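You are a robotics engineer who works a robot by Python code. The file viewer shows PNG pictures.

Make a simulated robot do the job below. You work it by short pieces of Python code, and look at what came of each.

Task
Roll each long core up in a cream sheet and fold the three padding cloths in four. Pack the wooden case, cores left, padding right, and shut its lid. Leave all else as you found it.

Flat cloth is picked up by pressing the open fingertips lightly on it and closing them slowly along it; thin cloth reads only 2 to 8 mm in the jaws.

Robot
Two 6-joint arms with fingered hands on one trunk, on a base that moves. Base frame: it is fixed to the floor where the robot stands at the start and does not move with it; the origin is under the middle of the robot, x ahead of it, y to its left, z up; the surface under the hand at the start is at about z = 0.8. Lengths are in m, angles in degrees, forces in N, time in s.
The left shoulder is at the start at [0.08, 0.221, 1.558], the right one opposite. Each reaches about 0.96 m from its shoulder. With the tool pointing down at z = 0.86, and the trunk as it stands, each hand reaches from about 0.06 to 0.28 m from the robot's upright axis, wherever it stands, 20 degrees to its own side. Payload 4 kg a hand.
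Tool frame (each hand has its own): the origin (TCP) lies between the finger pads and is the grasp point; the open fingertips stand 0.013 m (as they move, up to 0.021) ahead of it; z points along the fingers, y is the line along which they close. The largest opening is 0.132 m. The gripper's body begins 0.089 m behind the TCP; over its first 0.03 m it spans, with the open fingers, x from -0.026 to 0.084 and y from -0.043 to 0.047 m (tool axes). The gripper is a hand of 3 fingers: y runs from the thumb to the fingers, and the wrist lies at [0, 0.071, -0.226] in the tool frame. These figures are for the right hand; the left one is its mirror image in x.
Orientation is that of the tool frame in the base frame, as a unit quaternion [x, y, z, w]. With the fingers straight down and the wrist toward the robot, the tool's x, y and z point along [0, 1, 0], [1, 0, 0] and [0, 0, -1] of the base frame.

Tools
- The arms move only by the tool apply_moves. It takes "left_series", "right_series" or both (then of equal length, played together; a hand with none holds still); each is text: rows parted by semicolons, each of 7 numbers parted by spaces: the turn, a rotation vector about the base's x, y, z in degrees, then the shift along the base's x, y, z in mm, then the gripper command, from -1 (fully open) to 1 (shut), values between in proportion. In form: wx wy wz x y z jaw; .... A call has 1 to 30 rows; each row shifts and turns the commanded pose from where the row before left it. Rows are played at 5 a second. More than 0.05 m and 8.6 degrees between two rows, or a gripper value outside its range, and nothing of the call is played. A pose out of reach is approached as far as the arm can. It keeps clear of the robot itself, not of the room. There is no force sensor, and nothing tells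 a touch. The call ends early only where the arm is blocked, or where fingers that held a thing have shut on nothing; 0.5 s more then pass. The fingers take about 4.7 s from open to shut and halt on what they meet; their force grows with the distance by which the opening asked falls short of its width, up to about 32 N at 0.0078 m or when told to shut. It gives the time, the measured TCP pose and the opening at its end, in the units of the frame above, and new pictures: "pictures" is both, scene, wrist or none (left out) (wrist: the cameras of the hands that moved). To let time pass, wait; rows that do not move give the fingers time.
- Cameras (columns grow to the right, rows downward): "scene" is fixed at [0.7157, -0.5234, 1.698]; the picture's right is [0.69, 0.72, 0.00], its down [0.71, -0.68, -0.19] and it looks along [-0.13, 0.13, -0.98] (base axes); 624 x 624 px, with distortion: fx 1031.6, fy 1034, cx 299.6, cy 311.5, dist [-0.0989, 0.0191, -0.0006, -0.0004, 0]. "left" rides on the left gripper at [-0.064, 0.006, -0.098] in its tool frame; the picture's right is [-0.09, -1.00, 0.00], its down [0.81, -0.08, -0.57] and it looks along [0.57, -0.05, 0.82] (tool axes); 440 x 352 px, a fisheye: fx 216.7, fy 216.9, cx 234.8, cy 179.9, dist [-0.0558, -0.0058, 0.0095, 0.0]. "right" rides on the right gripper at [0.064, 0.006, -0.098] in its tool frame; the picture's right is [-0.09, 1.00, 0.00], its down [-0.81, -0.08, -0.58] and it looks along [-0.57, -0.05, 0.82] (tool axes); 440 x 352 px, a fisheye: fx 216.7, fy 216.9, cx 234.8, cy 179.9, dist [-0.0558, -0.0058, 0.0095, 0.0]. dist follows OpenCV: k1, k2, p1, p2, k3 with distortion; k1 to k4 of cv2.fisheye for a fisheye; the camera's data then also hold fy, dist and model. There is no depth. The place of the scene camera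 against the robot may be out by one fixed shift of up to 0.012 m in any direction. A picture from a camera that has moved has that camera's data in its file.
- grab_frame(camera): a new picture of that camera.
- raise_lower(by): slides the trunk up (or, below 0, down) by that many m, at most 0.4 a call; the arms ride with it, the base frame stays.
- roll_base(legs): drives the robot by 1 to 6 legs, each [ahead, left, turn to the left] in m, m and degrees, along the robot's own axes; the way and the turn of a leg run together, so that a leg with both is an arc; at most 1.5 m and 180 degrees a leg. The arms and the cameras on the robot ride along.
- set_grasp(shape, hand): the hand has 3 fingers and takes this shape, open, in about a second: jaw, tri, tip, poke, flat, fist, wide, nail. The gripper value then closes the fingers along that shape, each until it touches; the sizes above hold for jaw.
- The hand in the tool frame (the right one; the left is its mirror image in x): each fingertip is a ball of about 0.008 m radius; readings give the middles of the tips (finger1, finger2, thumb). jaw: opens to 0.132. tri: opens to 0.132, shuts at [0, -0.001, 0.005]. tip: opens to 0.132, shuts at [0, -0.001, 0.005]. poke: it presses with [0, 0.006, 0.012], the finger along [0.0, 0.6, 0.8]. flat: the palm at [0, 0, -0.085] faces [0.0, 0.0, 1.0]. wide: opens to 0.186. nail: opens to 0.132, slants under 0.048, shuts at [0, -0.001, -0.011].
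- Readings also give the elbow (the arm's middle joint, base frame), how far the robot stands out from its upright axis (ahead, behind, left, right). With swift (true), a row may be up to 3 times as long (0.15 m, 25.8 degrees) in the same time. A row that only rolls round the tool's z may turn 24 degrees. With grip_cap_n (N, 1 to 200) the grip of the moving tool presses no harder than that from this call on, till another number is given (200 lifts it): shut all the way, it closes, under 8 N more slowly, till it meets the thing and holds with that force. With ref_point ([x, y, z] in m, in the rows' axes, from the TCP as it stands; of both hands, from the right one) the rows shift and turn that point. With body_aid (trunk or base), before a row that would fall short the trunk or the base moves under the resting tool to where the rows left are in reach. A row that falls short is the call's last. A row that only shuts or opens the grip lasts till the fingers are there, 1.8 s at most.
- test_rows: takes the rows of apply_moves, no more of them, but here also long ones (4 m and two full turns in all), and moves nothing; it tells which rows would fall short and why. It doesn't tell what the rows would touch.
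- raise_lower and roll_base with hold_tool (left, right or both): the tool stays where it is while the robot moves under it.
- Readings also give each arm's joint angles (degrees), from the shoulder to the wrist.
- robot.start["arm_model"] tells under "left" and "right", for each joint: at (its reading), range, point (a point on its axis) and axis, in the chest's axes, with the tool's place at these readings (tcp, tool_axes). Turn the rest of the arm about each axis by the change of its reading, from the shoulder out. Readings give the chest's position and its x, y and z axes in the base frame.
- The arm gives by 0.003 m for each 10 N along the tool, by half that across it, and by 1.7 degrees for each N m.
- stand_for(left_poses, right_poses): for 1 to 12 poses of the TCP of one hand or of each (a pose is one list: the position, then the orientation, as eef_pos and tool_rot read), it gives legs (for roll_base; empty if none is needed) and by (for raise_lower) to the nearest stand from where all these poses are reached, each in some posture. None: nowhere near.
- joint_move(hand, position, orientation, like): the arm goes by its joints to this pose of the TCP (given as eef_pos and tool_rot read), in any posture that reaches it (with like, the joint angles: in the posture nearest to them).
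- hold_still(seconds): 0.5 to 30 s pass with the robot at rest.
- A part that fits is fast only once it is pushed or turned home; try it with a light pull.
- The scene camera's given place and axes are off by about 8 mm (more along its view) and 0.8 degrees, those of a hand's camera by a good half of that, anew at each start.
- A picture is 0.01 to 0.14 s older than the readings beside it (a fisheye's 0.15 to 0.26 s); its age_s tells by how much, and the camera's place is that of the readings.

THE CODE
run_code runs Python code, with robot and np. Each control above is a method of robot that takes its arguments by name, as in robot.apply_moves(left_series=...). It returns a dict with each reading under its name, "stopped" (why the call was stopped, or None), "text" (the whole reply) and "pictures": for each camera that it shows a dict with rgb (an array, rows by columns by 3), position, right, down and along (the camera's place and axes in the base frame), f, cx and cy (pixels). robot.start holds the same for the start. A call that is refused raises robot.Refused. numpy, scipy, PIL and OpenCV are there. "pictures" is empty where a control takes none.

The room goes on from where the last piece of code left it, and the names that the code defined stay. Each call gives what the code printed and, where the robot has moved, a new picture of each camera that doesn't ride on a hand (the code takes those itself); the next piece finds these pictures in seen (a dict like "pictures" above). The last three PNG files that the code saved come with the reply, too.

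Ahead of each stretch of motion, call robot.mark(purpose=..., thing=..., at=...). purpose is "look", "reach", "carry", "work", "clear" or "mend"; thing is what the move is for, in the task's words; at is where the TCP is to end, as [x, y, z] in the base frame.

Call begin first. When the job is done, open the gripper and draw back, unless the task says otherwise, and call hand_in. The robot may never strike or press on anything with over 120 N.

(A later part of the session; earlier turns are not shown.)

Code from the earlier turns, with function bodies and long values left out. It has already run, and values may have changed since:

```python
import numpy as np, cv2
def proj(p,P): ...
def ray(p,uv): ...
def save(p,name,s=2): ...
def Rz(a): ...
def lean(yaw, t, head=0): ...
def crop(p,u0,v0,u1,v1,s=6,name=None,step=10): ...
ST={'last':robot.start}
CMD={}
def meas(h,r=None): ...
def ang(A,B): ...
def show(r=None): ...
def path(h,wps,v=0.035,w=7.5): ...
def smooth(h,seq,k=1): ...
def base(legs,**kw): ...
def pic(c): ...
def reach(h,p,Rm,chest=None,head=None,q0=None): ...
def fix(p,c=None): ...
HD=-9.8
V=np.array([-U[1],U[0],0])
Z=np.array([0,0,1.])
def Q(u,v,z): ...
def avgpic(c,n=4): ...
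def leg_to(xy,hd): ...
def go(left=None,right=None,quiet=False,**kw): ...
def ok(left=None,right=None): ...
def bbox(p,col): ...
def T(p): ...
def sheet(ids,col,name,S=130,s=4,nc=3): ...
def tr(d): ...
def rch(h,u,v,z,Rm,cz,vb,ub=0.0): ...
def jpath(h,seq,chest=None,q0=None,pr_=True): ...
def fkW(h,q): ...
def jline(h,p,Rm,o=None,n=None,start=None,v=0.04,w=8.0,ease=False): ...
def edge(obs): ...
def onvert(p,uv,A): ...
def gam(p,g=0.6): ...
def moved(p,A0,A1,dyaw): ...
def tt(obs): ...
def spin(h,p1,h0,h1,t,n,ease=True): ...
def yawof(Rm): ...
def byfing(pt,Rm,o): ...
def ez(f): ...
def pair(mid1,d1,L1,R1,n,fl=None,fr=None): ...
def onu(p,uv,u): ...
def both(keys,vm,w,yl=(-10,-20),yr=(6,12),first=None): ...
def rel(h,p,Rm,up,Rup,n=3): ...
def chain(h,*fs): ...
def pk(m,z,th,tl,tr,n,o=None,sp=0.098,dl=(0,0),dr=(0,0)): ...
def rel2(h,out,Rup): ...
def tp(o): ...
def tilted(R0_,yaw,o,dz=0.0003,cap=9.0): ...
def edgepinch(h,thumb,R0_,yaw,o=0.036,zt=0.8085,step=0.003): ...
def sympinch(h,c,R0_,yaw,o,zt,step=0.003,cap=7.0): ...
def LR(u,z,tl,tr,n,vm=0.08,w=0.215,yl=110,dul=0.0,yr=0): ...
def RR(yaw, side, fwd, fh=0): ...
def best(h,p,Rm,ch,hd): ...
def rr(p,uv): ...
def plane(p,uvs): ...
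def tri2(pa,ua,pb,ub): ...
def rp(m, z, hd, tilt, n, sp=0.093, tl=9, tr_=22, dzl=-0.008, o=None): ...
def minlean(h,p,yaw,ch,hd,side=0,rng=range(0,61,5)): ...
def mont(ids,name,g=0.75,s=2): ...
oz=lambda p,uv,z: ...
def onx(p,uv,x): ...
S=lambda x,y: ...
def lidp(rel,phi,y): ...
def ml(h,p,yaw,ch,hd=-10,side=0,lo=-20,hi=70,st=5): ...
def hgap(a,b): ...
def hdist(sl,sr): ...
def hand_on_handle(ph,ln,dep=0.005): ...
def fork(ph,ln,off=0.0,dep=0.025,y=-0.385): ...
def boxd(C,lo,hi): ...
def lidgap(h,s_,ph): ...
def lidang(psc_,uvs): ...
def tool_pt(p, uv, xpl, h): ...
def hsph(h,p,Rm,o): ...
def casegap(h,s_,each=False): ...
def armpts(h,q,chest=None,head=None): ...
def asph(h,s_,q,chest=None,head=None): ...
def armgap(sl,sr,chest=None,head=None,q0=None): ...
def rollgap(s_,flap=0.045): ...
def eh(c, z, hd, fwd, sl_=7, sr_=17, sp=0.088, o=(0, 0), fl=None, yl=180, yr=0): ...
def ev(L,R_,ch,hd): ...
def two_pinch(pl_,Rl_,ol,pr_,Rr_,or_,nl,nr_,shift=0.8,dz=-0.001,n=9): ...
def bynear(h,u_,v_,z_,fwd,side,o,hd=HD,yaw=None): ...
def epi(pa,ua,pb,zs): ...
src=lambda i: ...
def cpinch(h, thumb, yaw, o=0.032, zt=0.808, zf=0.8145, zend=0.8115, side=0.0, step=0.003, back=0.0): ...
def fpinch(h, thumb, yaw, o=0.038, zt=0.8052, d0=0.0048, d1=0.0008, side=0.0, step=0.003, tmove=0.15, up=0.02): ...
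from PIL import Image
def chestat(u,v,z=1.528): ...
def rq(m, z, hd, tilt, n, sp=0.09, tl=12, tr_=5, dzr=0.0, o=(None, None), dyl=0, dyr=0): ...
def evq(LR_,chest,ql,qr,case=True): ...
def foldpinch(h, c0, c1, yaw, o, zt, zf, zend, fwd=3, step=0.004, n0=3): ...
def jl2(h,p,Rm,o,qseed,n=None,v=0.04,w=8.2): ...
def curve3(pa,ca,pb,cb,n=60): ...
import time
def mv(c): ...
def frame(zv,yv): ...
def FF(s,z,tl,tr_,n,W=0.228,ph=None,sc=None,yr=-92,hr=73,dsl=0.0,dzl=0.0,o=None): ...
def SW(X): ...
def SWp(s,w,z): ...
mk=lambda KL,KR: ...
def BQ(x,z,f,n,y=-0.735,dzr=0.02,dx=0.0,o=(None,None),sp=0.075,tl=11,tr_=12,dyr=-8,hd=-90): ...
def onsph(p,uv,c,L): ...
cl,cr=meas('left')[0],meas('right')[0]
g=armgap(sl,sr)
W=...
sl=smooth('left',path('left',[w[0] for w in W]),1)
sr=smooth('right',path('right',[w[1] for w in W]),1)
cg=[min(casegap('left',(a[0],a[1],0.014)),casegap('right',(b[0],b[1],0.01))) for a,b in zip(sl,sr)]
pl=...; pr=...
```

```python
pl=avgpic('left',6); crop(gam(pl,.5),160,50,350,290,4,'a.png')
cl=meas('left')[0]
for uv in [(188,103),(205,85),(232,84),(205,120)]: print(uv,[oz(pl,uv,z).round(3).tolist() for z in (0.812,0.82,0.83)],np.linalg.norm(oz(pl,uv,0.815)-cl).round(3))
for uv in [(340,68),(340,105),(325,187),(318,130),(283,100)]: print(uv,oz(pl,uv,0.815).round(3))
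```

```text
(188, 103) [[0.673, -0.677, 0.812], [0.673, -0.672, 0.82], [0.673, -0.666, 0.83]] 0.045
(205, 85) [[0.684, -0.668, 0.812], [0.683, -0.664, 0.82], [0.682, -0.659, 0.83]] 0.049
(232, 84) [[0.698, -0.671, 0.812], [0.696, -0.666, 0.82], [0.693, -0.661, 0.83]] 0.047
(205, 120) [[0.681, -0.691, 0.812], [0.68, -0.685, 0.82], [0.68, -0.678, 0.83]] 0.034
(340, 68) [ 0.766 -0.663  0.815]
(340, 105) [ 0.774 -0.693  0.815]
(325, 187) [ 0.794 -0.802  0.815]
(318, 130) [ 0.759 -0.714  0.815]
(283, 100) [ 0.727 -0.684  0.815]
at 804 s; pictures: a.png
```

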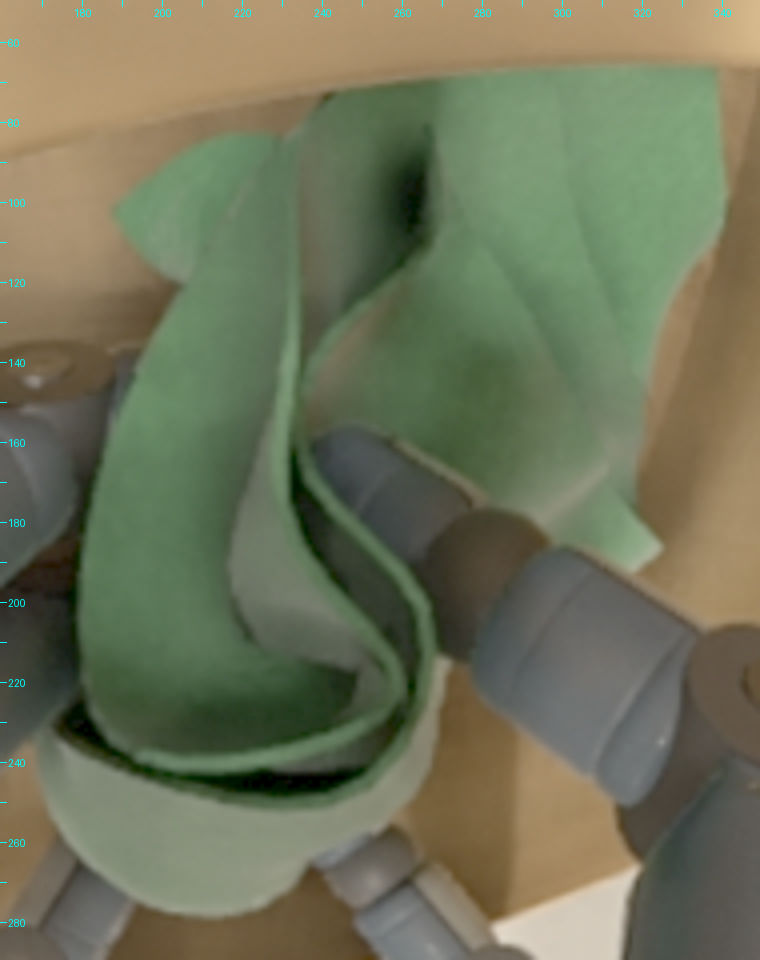

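```python
W=[BQ(0.70,0.872,18,2,y=-0.746,dzr=0.012,tl=16,hd=-95),BQ(0.712,0.93,22,3,y=-0.745,dzr=0.016,tl=15),BQ(0.69,1.02,28,4,y=-0.72,dzr=0.02,tl=14)]
sl=smooth('left',path('left',[w[0] for w in W]),1); sr=smooth('right',path('right',[w[1] for w in W]),1)
cg=[min(casegap('left',(a[0],a[1],0.014)),casegap('right',(b[0],b[1],0.01))) for a,b in zip(sl,sr)]; print(np.round(cg,3))
if ok(sl,sr) and min(cg)>0.005:
    robot.mark(purpose='mend',thing='green padding cloth',at=[0.46,-0.68,1.04])
    r=go(sl,sr)
    if not r['bad']:
        r=base([leg_to(Q(0.0,-0.385,0),HD)]); print(r['stopped']); time.sleep(0.5)
        pl=avgpic('left',3); pr=avgpic('right',3)
        Image.fromarray(np.hstack([gam(pl,0.6)['rgb'],gam(pr,0.6)['rgb']])).resize((1760,704),Image.LANCZOS).save('b.png')
```

```text
[0.024 0.028 0.032 0.042 0.059 0.069 0.084 0.095 0.106]
9 rows: every row is in reach
left fingertips at the last pose, as now bent (base frame): [[0.685, -0.672, 1.01], [0.682, -0.695, 1.015], [0.698, -0.683, 1.023]]
right fingertips at the last pose, as now bent (base frame): [[0.684, -0.767, 1.029], [0.685, -0.744, 1.037], [0.698, -0.758, 1.042]]
t 807.7 stopped None base [0.1659, -0.4228, -9.7] chest z 1.5282
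left [ 0.6911 -0.6826  1.0199] err mm [ 1.1 -0.1 -0.1] ang 0.2 open 0.0133 q [-49, 15, 0, 83, -58, -55, -102]
right [ 0.6909 -0.7576  1.0395] err mm [ 0.9 -0.1 -0.5] ang 0.1 open 0.0102 q [14, -5, 0, 110, 37, -46, 156]
t 810.6 stopped None base [-0.0653, -0.3799, -10.3] chest z 1.5282
left [ 0.4623 -0.6416  1.0191] err mm [0. 0. 0.] ang 0.0 open 0.0133 q [-50, 15, 0, 83, -58, -55, -102]
right [ 0.4622 -0.7164  1.039 ] err mm [0. 0. 0.] ang 0.0 open 0.0102 q [14, -5, 0, 110, 37, -47, 156]
None
at 813 s; pictures: scene, b.png
```

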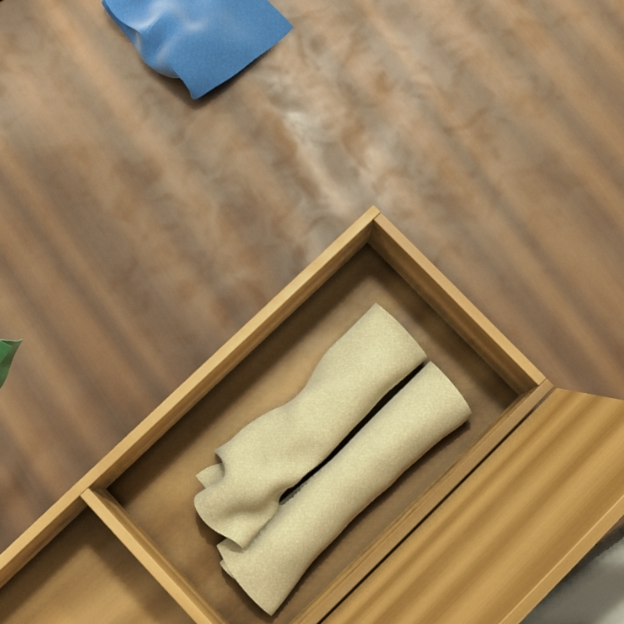

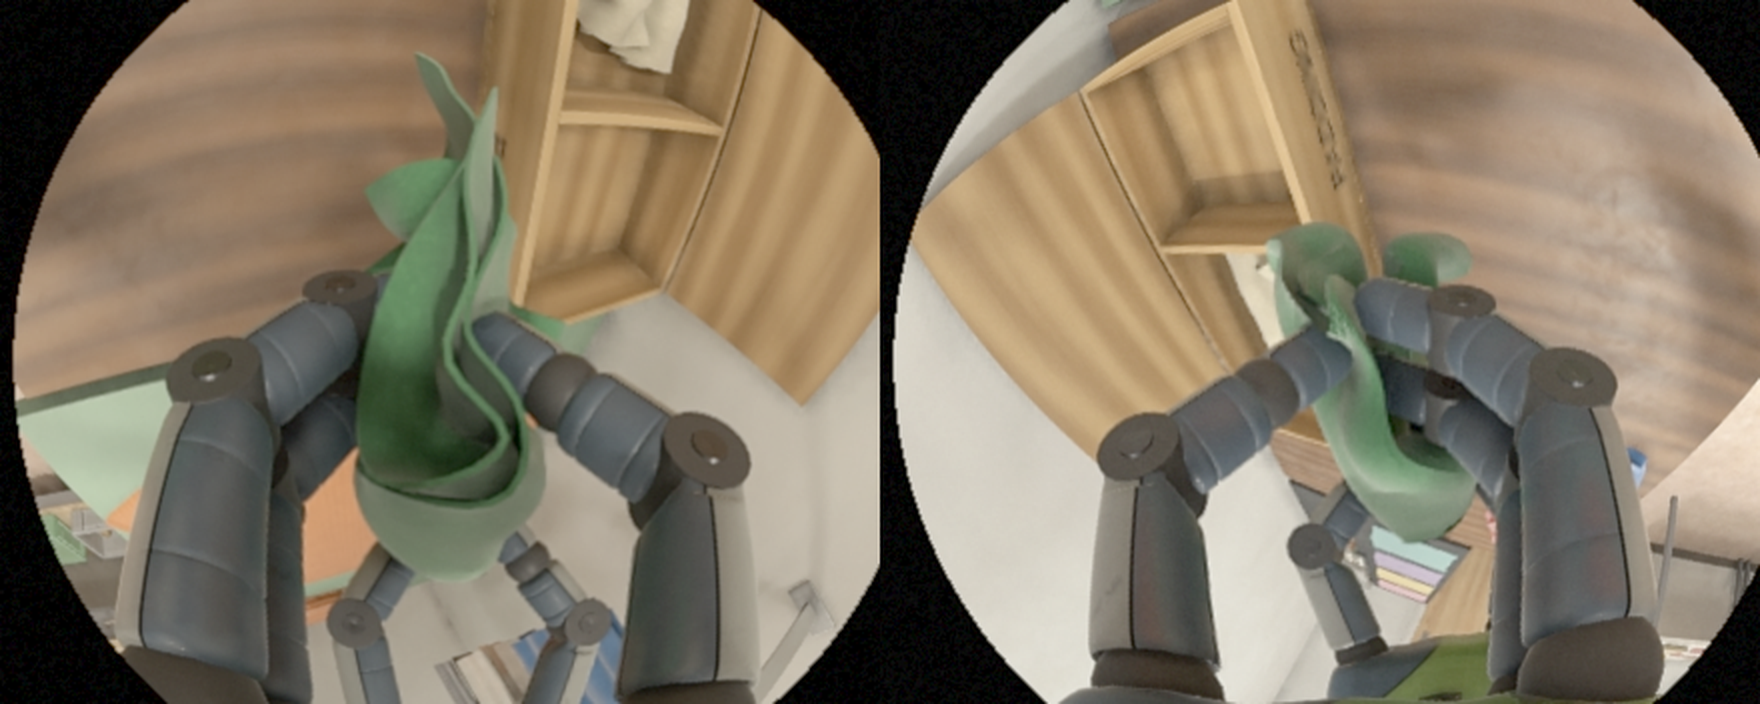

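```python
pL,RLc,_=CMD['left']; p0,R0c,_=CMD['right']
pLt=Q(0.545,-0.345,1.10)
for yw,t,lh in ((-55,35,-15),(-60,40,-10),(-70,35,0),(-60,45,-25)):
    a=reach('left',pLt,lean(HD+yw,t,HD+lh),q0=[-25,0,0,110,-30,-95,-40]); print(yw,t,lh,np.round(a[0]).astype(int).tolist(),round(a[1],3))
RLt=lean(HD-62,40,HD-12)
RB=lean(HD+35-90,80,HD+35); pRt=Q(0.42,-0.44,1.03)
sr=chain('right',lambda:path('right',[(p0,None,0.034,5),(p0-0.05*R0c[:,2]-0.02*V,None,None,2),(Q(0.52,-0.66,1.09),lean(HD-160,35,HD+15),None,2)]),lambda:jl2('right',pRt,RB,0.03,[10,-23,0,107,81,-90,1]))
sr=sr[:5]+smooth('right',sr,1)[5:]
sl=path('left',[(pL,None,None,7)])+jl2('left',pLt,RLt,0.0,[-25,0,0,110,-30,-95,-40],n=17); sl=smooth('left',sl,1)
print(len(sl),len(sr)); _=jpath('left',sl[7::4]); _=jpath('right',sr[6::3]); g=armgap(sl,sr); print(g); print(ok(sl,sr))
```

```text
-55 35 -15 [-29, 12, 0, 110, -29, -115, -34] 0.049
-60 40 -10 [-32, 9, 0, 111, -36, -115, -35] 0.01
-70 35 0 [-35, 12, 0, 106, -47, -115, -46] 0.024
-60 45 -25 [-26, 5, 0, 116, -23, -109, -35] 0.0
jl2: target error left 0.0029 [ -31.    8.    0.  112.  -35. -115.  -37.]
24 23
[ 0.567 -0.542  1.023] [-48, 15, 0, 83, -57, -58, -98] 0.000
[ 0.573 -0.497  1.042] [-44, 13, 0, 90, -51, -72, -83] 0.000
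[ 0.573 -0.449  1.062] [-40, 12, 0, 97, -46, -87, -67] 0.000
[ 0.565 -0.398  1.082] [-36, 10, 0, 105, -41, -101, -52] 0.000
[ 0.545 -0.345  1.1  ] [-31, 8, 0, 112, -35, -115, -37] 0.003
[ 0.555 -0.657  1.078] [20, -5, 0, 116, 39, -55, 156] 0.000
[ 0.516 -0.649  1.075] [22, -14, 0, 122, 55, -55, 117] 0.000
[ 0.504 -0.612  1.038] [18, -17, 0, 118, 61, -61, 89] 0.000
[ 0.492 -0.565  1.017] [14, -19, 0, 113, 68, -67, 61] 0.000
[ 0.471 -0.51   1.012] [11, -22, 0, 109, 75, -73, 33] 0.000
[ 0.435 -0.456  1.023] [7, -25, 0, 105, 82, -79, 6] 0.000
[0.035 0.035 0.034 0.033 0.032 0.052 0.068 0.078 0.075 0.069 0.064 0.062
 0.06  0.062 0.065 0.07  0.079 0.088 0.087 0.089 0.093 0.095 0.096 0.103]
24 rows: every row is in reach
left fingertips at the last pose, as now bent (base frame): [[0.471, -0.446, 1.096], [0.49, -0.437, 1.108], [0.476, -0.426, 1.097]]
right fingertips at the last pose, as now bent (base frame): [[0.346, -0.511, 1.042], [0.342, -0.512, 1.019], [0.335, -0.497, 1.031]]
True
at 813 s; pictures: scene
```

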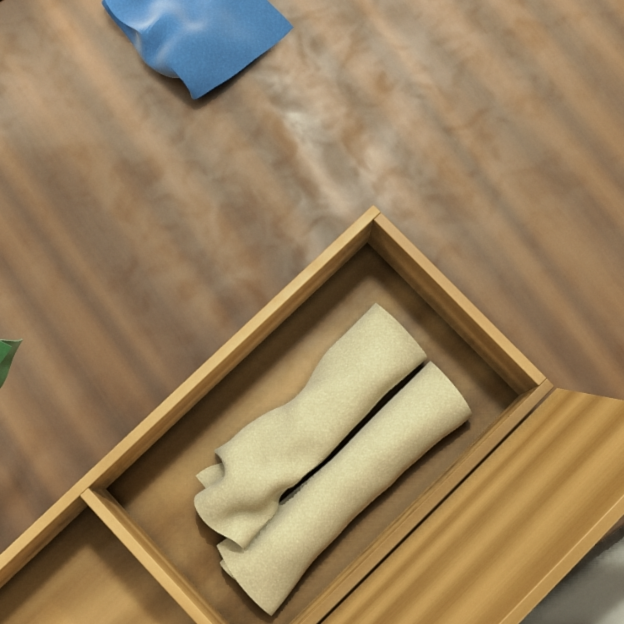

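```python
RLt=lean(HD-62,42,HD-14)
sl=path('left',[(pL,None,None,7)])+jl2('left',pLt,RLt,0.0,[-25,0,0,110,-30,-95,-40],n=17); sl=smooth('left',sl,1)
if ok(sl,sr):
    robot.mark(purpose='mend',thing='green padding cloth',at=pRt.tolist())
    r=go(sl,sr); time.sleep(2)
    pl=avgpic('left',4); pr=avgpic('right',4); ps=avgpic('scene',3)
    Image.fromarray(np.hstack([gam(pl,0.6)['rgb'],gam(pr,0.6)['rgb']])).resize((1760,704),Image.LANCZOS).save('b.png')
```

```text
24 rows: every row is in reach
left fingertips at the last pose, as now bent (base frame): [[0.471, -0.446, 1.096], [0.49, -0.437, 1.108], [0.476, -0.426, 1.097]]
right fingertips at the last pose, as now bent (base frame): [[0.346, -0.511, 1.042], [0.342, -0.512, 1.019], [0.335, -0.497, 1.031]]
Traceback (most recent call last):
  File "code367", line 5, in <module>
    r=go(sl,sr); time.sleep(2)
  File "code50", line 6, in go
    r=robot.apply_moves(**{h+'_series':rows(CMD[h],s[a:a+30]) for h,s in S.items()},**kw)
Refused: row 8 steps farther than a row can; nothing moved
at 813 s; pictures: scene
```

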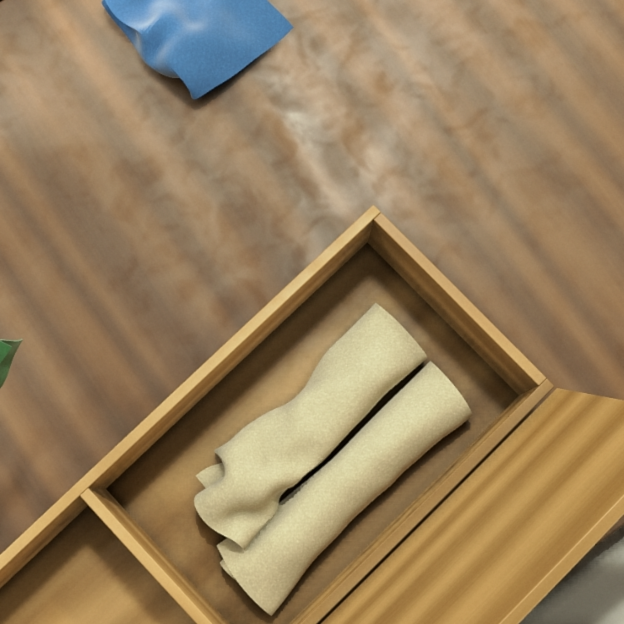

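```python
import time
ps=pic('scene'); pl=pic('left'); pr=pic('right')
save(ps,'s.png',2); save(gam(pl),'l.png',2); save(gam(pr),'r.png',2)
show()
```

```text
t 810.6 stopped None base [-0.0653, -0.3799, -10.3] chest z 1.5282
left [ 0.4623 -0.6416  1.0191] err mm [0. 0. 0.] ang 0.0 open 0.0133 q [-50, 15, 0, 83, -58, -55, -102]
right [ 0.4622 -0.7164  1.039 ] err mm [0. 0. 0.] ang 0.0 open 0.0102 q [14, -5, 0, 110, 37, -47, 156]
at 813 s; pictures: s.png, l.png, r.png
```

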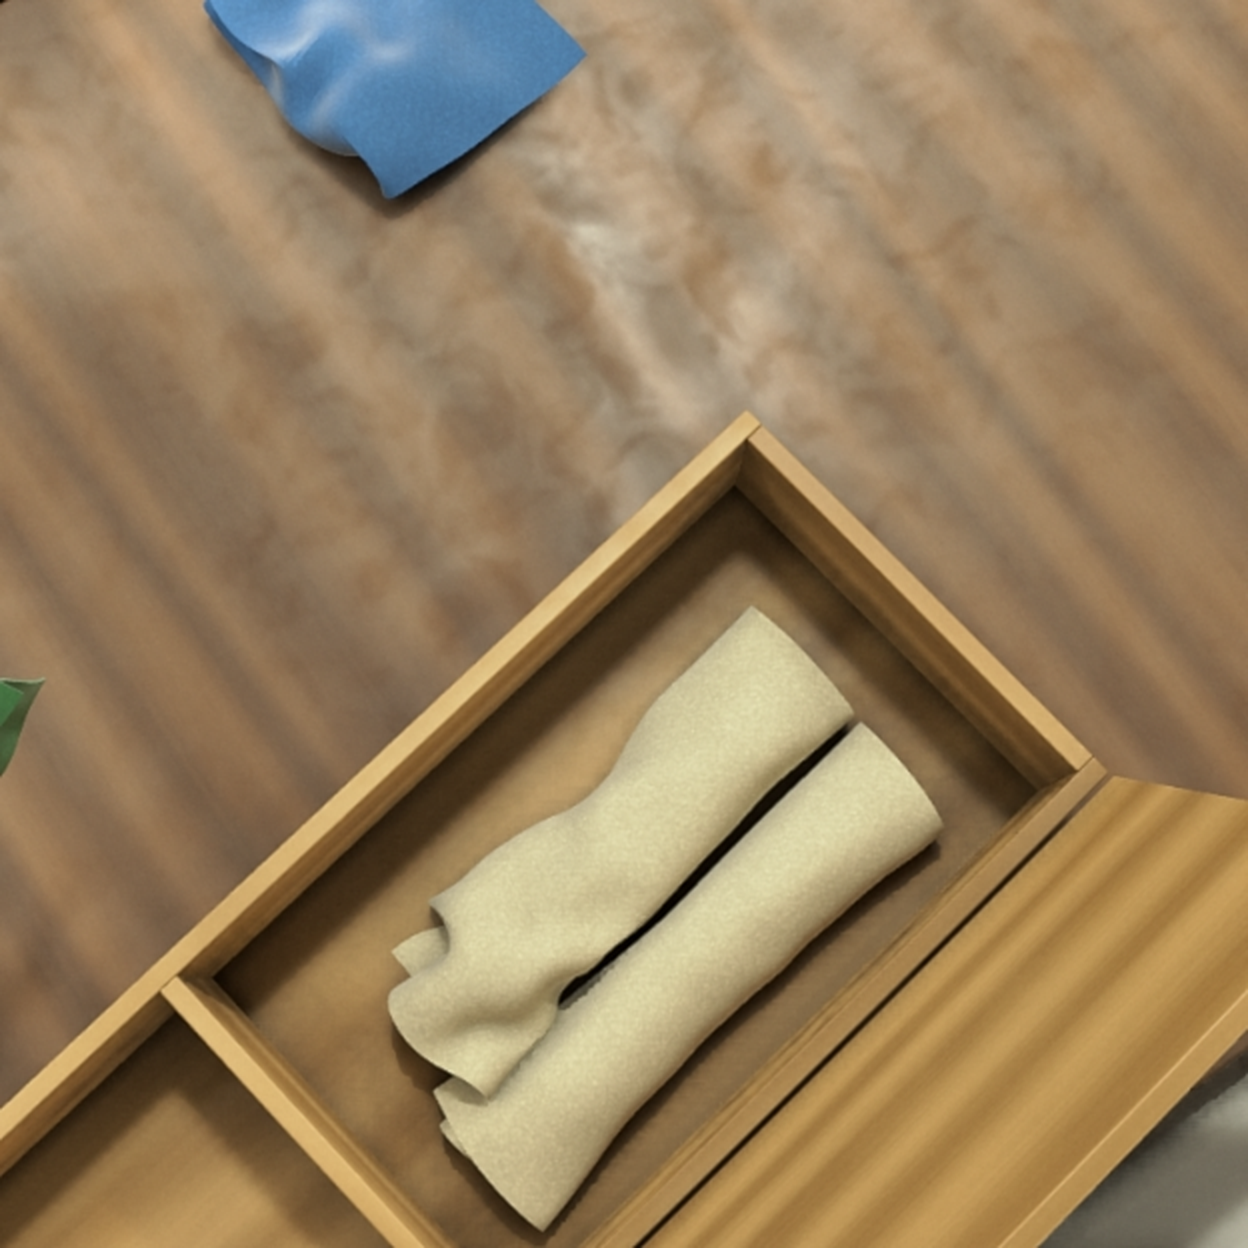

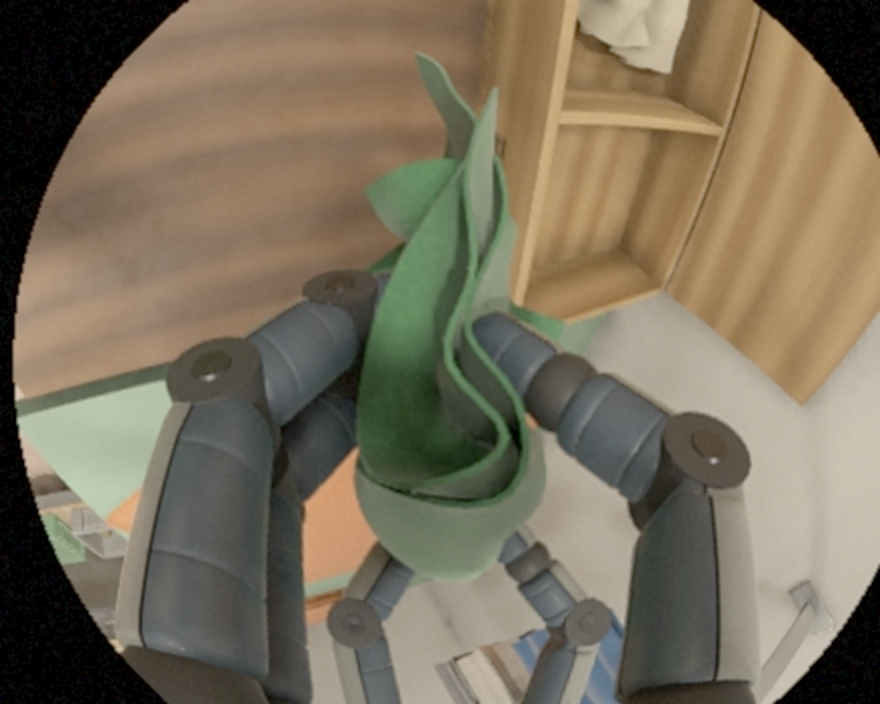

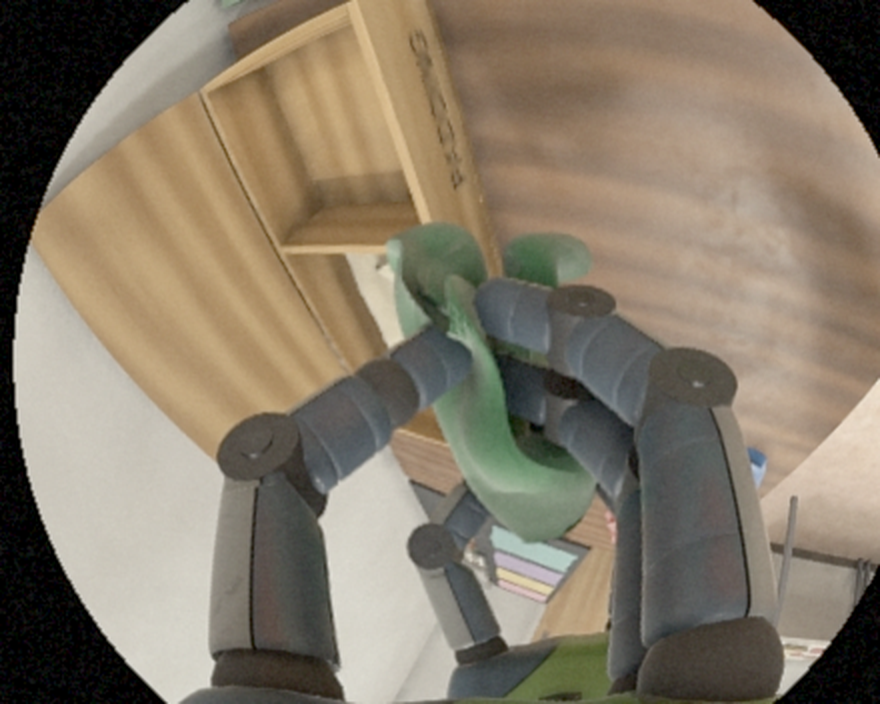

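```python
def steps(h,s):
    a=[CMD[h]]+list(s); return max(np.linalg.norm(np.array(x[0])-y[0]) for x,y in zip(a[:-1],a[1:])),max(ang(x[1],y[1]) for x,y in zip(a[:-1],a[1:]))
def ok2(left=None,right=None):
    g=True
    for h,s in (('left',left),('right',right)):
        if s:
            d,w=steps(h,s)
            if d>0.0495 or w>8.55: print('STEP too large',h,round(d,4),round(w,2)); g=False
    return g and ok(left,right)
pLt=Q(0.545,-0.345,1.10); RLt=lean(HD-62,42,HD-14); pRt=Q(0.42,-0.44,1.03); RB=lean(HD-55,80,HD+35)
pr0,Rr0,_=CMD['right']
sr=chain('right',lambda:path('right',[(None,None,0.04,5),(pr0-0.05*Rr0[:,2],None,None,2),(Q(0.52,-0.66,1.09),lean(HD-160,35,HD+15),None,4)]))
def tail():
    keep=ST['last']['right_joint angles']
    return jl2('right',pRt,RB,0.03,[10,-23,0,107,81,-90,1])
sr=chain('right',lambda:sr,tail)
sl=chain('left',lambda:path('left',[(None,None,None,7)]),lambda:jl2('left',pLt,RLt,None,[-25,0,0,110,-30,-95,-40],n=17))
print(len(sl),len(sr),steps('left',sl),steps('right',sr),ok2(sl,sr)); print(armgap(sl,sr)); print([round(casegap('right',s),3) for s in sr])
_=jpath('right',sr[6:]);
```

```text
25 rows: every row is in reach
left fingertips at the last pose, as now bent (base frame): [[0.471, -0.446, 1.096], [0.49, -0.437, 1.108], [0.476, -0.426, 1.097]]
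right fingertips at the last pose, as now bent (base frame): [[0.346, -0.511, 1.042], [0.342, -0.512, 1.018], [0.335, -0.497, 1.03]]
24 25 (np.float64(0.015539327717915998), np.float64(7.071598064525625)) (np.float64(0.025000000000000158), np.float64(8.152276593914735)) True
[0.035 0.034 0.033 0.032 0.032 0.041 0.052 0.062 0.077 0.088 0.093 0.088
 0.086 0.085 0.083 0.083 0.083 0.088 0.097 0.099 0.098 0.099 0.104 0.107
 0.101]
[np.float64(0.183), np.float64(0.182), np.float64(0.182), np.float64(0.182), np.float64(0.182), np.float64(0.206), np.float64(0.23), np.float64(0.238), np.float64(0.246), np.float64(0.254), np.float64(0.26), np.float64(0.244), np.float64(0.23), np.float64(0.218), np.float64(0.208), np.float64(0.199), np.float64(0.193), np.float64(0.188), np.float64(0.185), np.float64(0.184), np.float64(0.185), np.float64(0.188), np.float64(0.193), np.float64(0.2), np.float64(0.208)]
[ 0.557 -0.641  1.082] [17, -5, 0, 117, 37, -54, 159] 0.000
[ 0.547 -0.646  1.084] [19, -7, 0, 119, 40, -54, 151] 0.000
[ 0.538 -0.651  1.086] [20, -9, 0, 120, 44, -53, 143] 0.000
[ 0.529 -0.655  1.088] [21, -11, 0, 122, 48, -53, 135] 0.000
[ 0.52 -0.66  1.09] [23, -13, 0, 123, 52, -54, 126] 0.000
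[ 0.516 -0.65   1.074] [22, -14, 0, 121, 55, -55, 117] 0.000
[ 0.511 -0.638  1.06 ] [20, -15, 0, 120, 57, -57, 108] 0.000
[ 0.508 -0.626  1.048] [19, -16, 0, 119, 59, -59, 99] 0.000
[ 0.504 -0.613  1.038] [18, -17, 0, 117, 62, -61, 89] 0.000
[ 0.501 -0.598  1.029] [17, -18, 0, 116, 64, -63, 80] 0.000
[ 0.497 -0.582  1.022] [16, -18, 0, 115, 66, -65, 71] 0.000
[ 0.492 -0.565  1.017] [14, -19, 0, 113, 68, -67, 61] 0.000
[ 0.487 -0.548  1.013] [13, -20, 0, 112, 71, -69, 52] 0.000
[ 0.48  -0.529  1.012] [12, -21, 0, 111, 73, -71, 43] 0.000
[ 0.471 -0.51   1.012] [11, -22, 0, 109, 75, -73, 33] 0.000
[ 0.461 -0.492  1.014] [10, -23, 0, 108, 77, -75, 24] 0.000
[ 0.45  -0.473  1.018] [9, -24, 0, 107, 80, -77, 15] 0.000
[ 0.436 -0.456  1.023] [7, -24, 0, 105, 82, -79, 6] 0.000
[ 0.42 -0.44  1.03] [6, -25, 0, 104, 84, -81, -4] 0.000
at 813 s; pictures: scene
```

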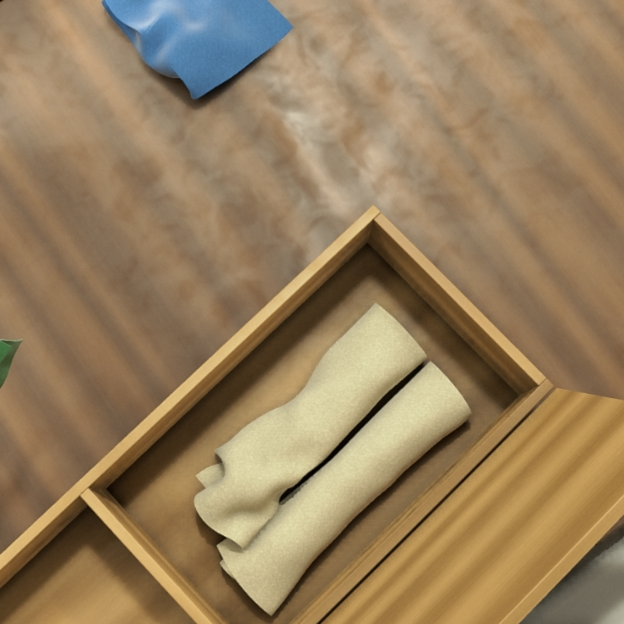

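```python
robot.mark(purpose='mend',thing='green padding cloth',at=pRt.tolist())
r=go(sl,sr)
pl=avgpic('left',2); pr=avgpic('right',2); ps=pic('scene')
save(gam(pl),'l.png',2); save(gam(pr),'r.png',2)
```

```text
t 821.5 stopped None base [-0.0653, -0.3799, -10.3] chest z 1.5282
left [ 0.4772 -0.4326  1.1006] err mm [-1.1  0.1  0.6] ang 0.3 open 0.0132 q [-31, 6, 0, 114, -34, -114, -36]
right [ 0.3378 -0.5042  1.0306] err mm [-1.2  0.9  0.6] ang 0.3 open 0.0294 q [6, -26, 0, 105, 84, -80, -4]
at 822 s; pictures: scene, l.png, r.png
```

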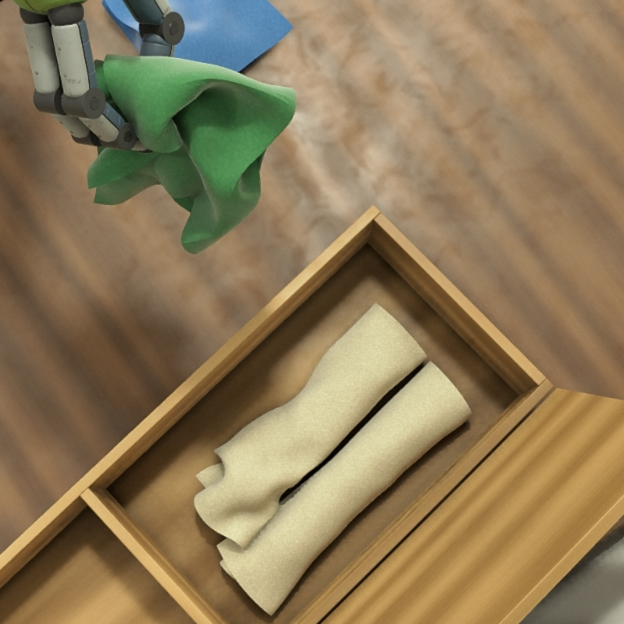

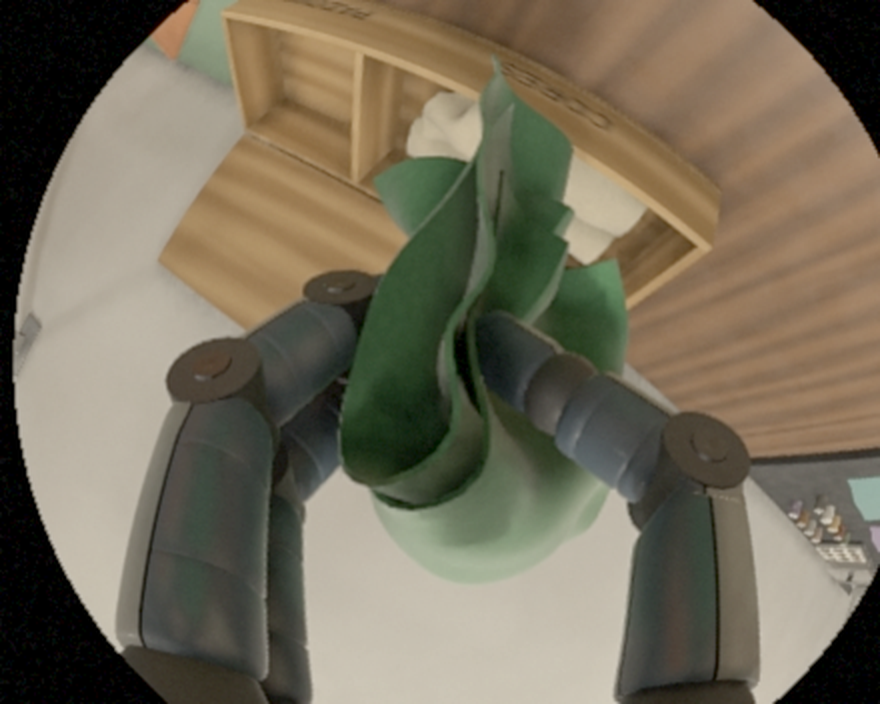

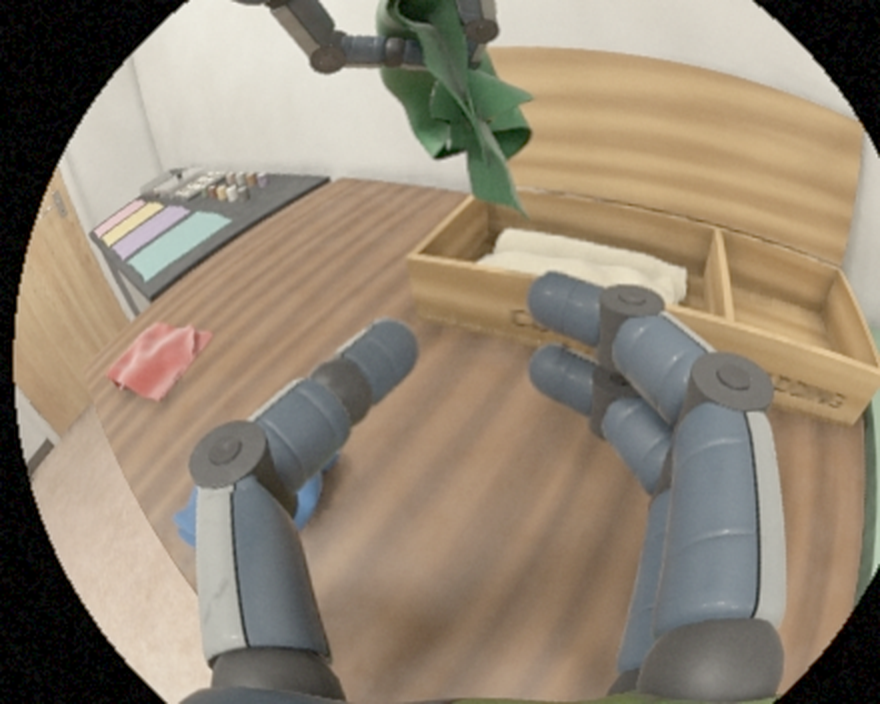

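```python
crop(gam(pr),180,0,300,120,s=8,name='a.png'); crop(gam(pl),170,10,330,170,s=6,name='b.png'); crop(ps,70,90,230,260,s=6,name='c.png')
X,e=tri2(pr,(263.5,109),pl,(248.5,29)); print(T(X),e,proj(ps,X))
```

```text
[ 0.5339827  -0.39401671  1.00758138] 0.0012991229265042958 [ 91.87319221 190.87562239]
at 822 s; pictures: a.png, b.png, c.png
```

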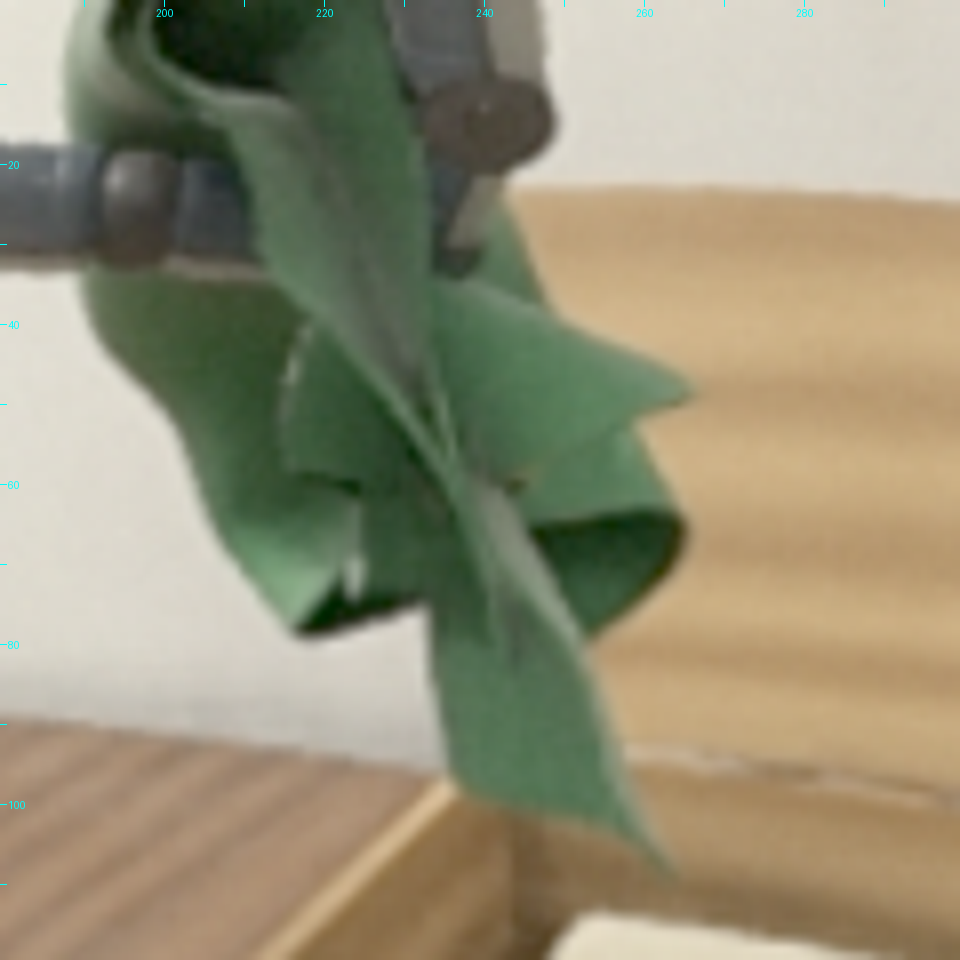

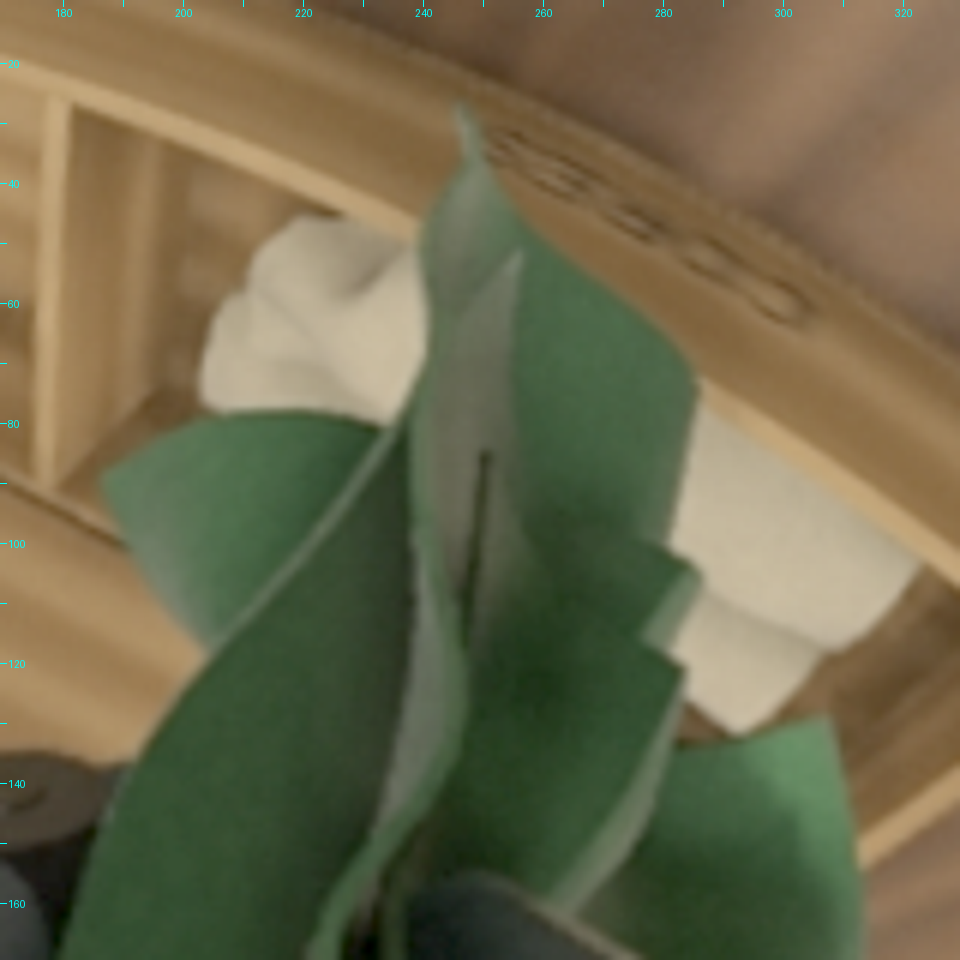

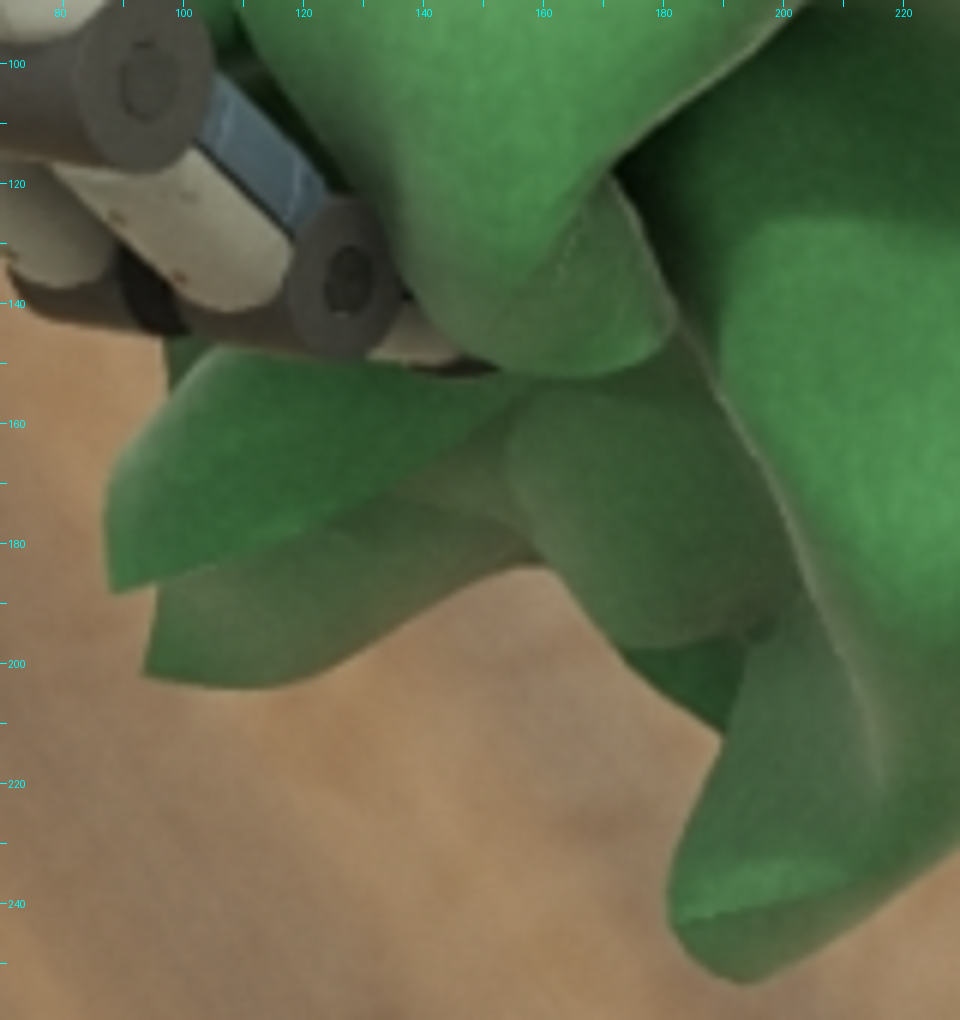

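```python
X,e=tri2(pr,(263.5,109),pl,(246.5,27)); print('corner',T(X).round(3),e,proj(ps,X))
print('near edge'); E1=curve3(pr,[(257,99),(254,88),(250,77),(245,68),(240,60)],pl,[(246.5,27),(247,37),(241,46),(240,60),(241,70),(237,78)])
print('lower edge'); E2=curve3(pr,[(256,103.5),(246,101),(236,98)],pl,[(246.5,27),(251,38),(257,48),(270,58),(282,67),(286,73)])
X2,e=tri2(pr,(241.5,80),pl,(256,51)); print('2nd corner',T(X2).round(3),e)
X3,e=tri2(pr,(266,49),pl,(186,90)); print('3rd corner',T(X3).round(3),e,proj(ps,X3))
print(proj(ps,E1),proj(ps,E2))
```

```text
corner [ 0.532 -0.395  1.009] 0.0004620972447440327 [ 88.24196372 189.11309562]
near edge
[257.  99.] [247.  36.] [ 0.531 -0.389  1.02 ] 0.0
[254.  88.] [242.  45.] [ 0.531 -0.387  1.032] 0.0
[250.  77.] [240.  63.] [ 0.536 -0.379  1.042] 0.0
[245.  68.] [239.  74.] [ 0.535 -0.375  1.052] 0.0
[240.  60.] [237.  78.] [ 0.528 -0.374  1.062] 0.0009
lower edge
[256.  103.5] [257.  48.] [ 0.544 -0.38   1.007] 0.0
[246. 101.] [271.  59.] [ 0.544 -0.367  1.008] 0.0
[236.  98.] [284.  70.] [ 0.544 -0.354  1.01 ] 0.0
2nd corner [ 0.522 -0.377  1.041] 0.0026926487488563057
3rd corner [ 0.548 -0.393  1.072] 0.0020582688407719775 [ 84.56462039 177.80174696]
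[[ 91.61609022 177.86759775]
 [ 91.45723273 170.0533389 ]
 [101.97700777 166.20724448]
 [103.79188067 156.35717798]
 [ 97.12093415 142.42853309]] [[116.92375258 191.8441192 ]
 [132.22576962 181.44036807]
 [147.4765581  170.06903502]]
at 822 s; pictures: none, as the robot has not moved
```

```python
pl0,Rl0,_=CMD['left']; Rt=Rz(-20)
Cn=pl0+Rt@(X-pl0); print(T(Cn))
zv=Rz(HD+43)@np.array([np.cos(np.radians(3)),0,np.sin(np.radians(-3))]); yv=Rz(HD+43-90)@np.array([1,0,0.15]); RG=frame(zv,yv)
print(RG.round(2),RB.round(2))
pg=Cn-0.04*zv+0.012*Z
sl=path('left',[(pl0,Rt@Rl0,None,6)]); sr=path('right',[(pg,RG,0.026,6)])
print(ok2(sl,sr),armgap(sl,sr)); jpath('left',sl[-1:]); jpath('right',sr[-1:]+[(pg+0.055*zv,RG,0.02)])
print(armgap(sl[-1:],[(pg+0.055*zv,RG,0.02)]))
```

```text
[ 0.51553399 -0.38797491  1.00906085]
[[-0.04  0.55  0.84]
 [ 0.15 -0.82  0.55]
 [ 0.99  0.15 -0.05]] [[ 0.16  0.43  0.89]
 [ 0.07 -0.9   0.42]
 [ 0.98 -0.   -0.17]]
6 rows: every row is in reach
left fingertips at the last pose, as now bent (base frame): [[0.467, -0.443, 1.096], [0.488, -0.441, 1.108], [0.478, -0.426, 1.097]]
right fingertips at the last pose, as now bent (base frame): [[0.424, -0.506, 1.039], [0.425, -0.509, 1.015], [0.398, -0.47, 1.02]]
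True [0.102 0.104 0.103 0.095 0.086 0.079]
[ 0.545 -0.345  1.1  ] [-25, 4, 0, 116, -27, -102, -56] 0.000
[ 0.486 -0.415  1.023] [3, -11, 0, 89, 83, -85, -16] 0.000
[ 0.526 -0.378  1.02 ] [-4, -5, 0, 82, 85, -78, -16] 0.000
[0.05]
at 822 s; pictures: scene
```

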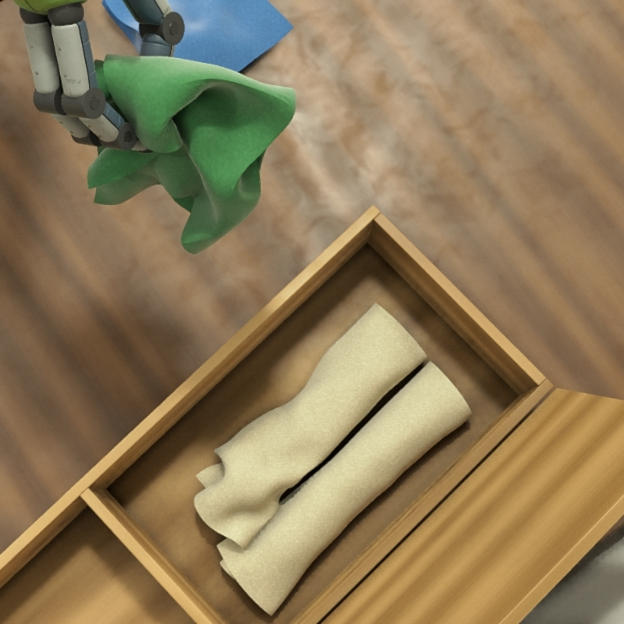

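```python
pg=Cn-0.028*zv+0.010*Z
sr=path('right',[(pg,RG,0.028,6)])
robot.mark(purpose='mend',thing='green padding cloth corner',at=pg.tolist())
if ok2(sl,sr): r=go(sl,sr)
pl=avgpic('left',2); pr=avgpic('right',2); ps=pic('scene')
save(gam(pl),'l.png',2); crop(gam(pr),150,30,330,220,s=5,name='a.png'); crop(gam(pl),170,0,330,170,s=6,name='b.png')
```

```text
6 rows: every row is in reach
left fingertips at the last pose, as now bent (base frame): [[0.467, -0.443, 1.096], [0.488, -0.441, 1.108], [0.478, -0.426, 1.097]]
right fingertips at the last pose, as now bent (base frame): [[0.434, -0.499, 1.036], [0.435, -0.503, 1.012], [0.408, -0.463, 1.017]]
t 824.2 stopped None base [-0.0652, -0.3799, -10.3] chest z 1.5282
left [ 0.4772 -0.433   1.1004] err mm [-1.1 -0.3  0.4] ang 0.3 open 0.0131 q [-26, 3, 0, 118, -28, -103, -56]
right [ 0.4181 -0.4847  1.0214] err mm [-0.5  0.7  0.9] ang 0.2 open 0.0278 q [1, -10, 0, 88, 84, -83, -16]
at 824 s; pictures: scene, l.png, a.png, b.png
```

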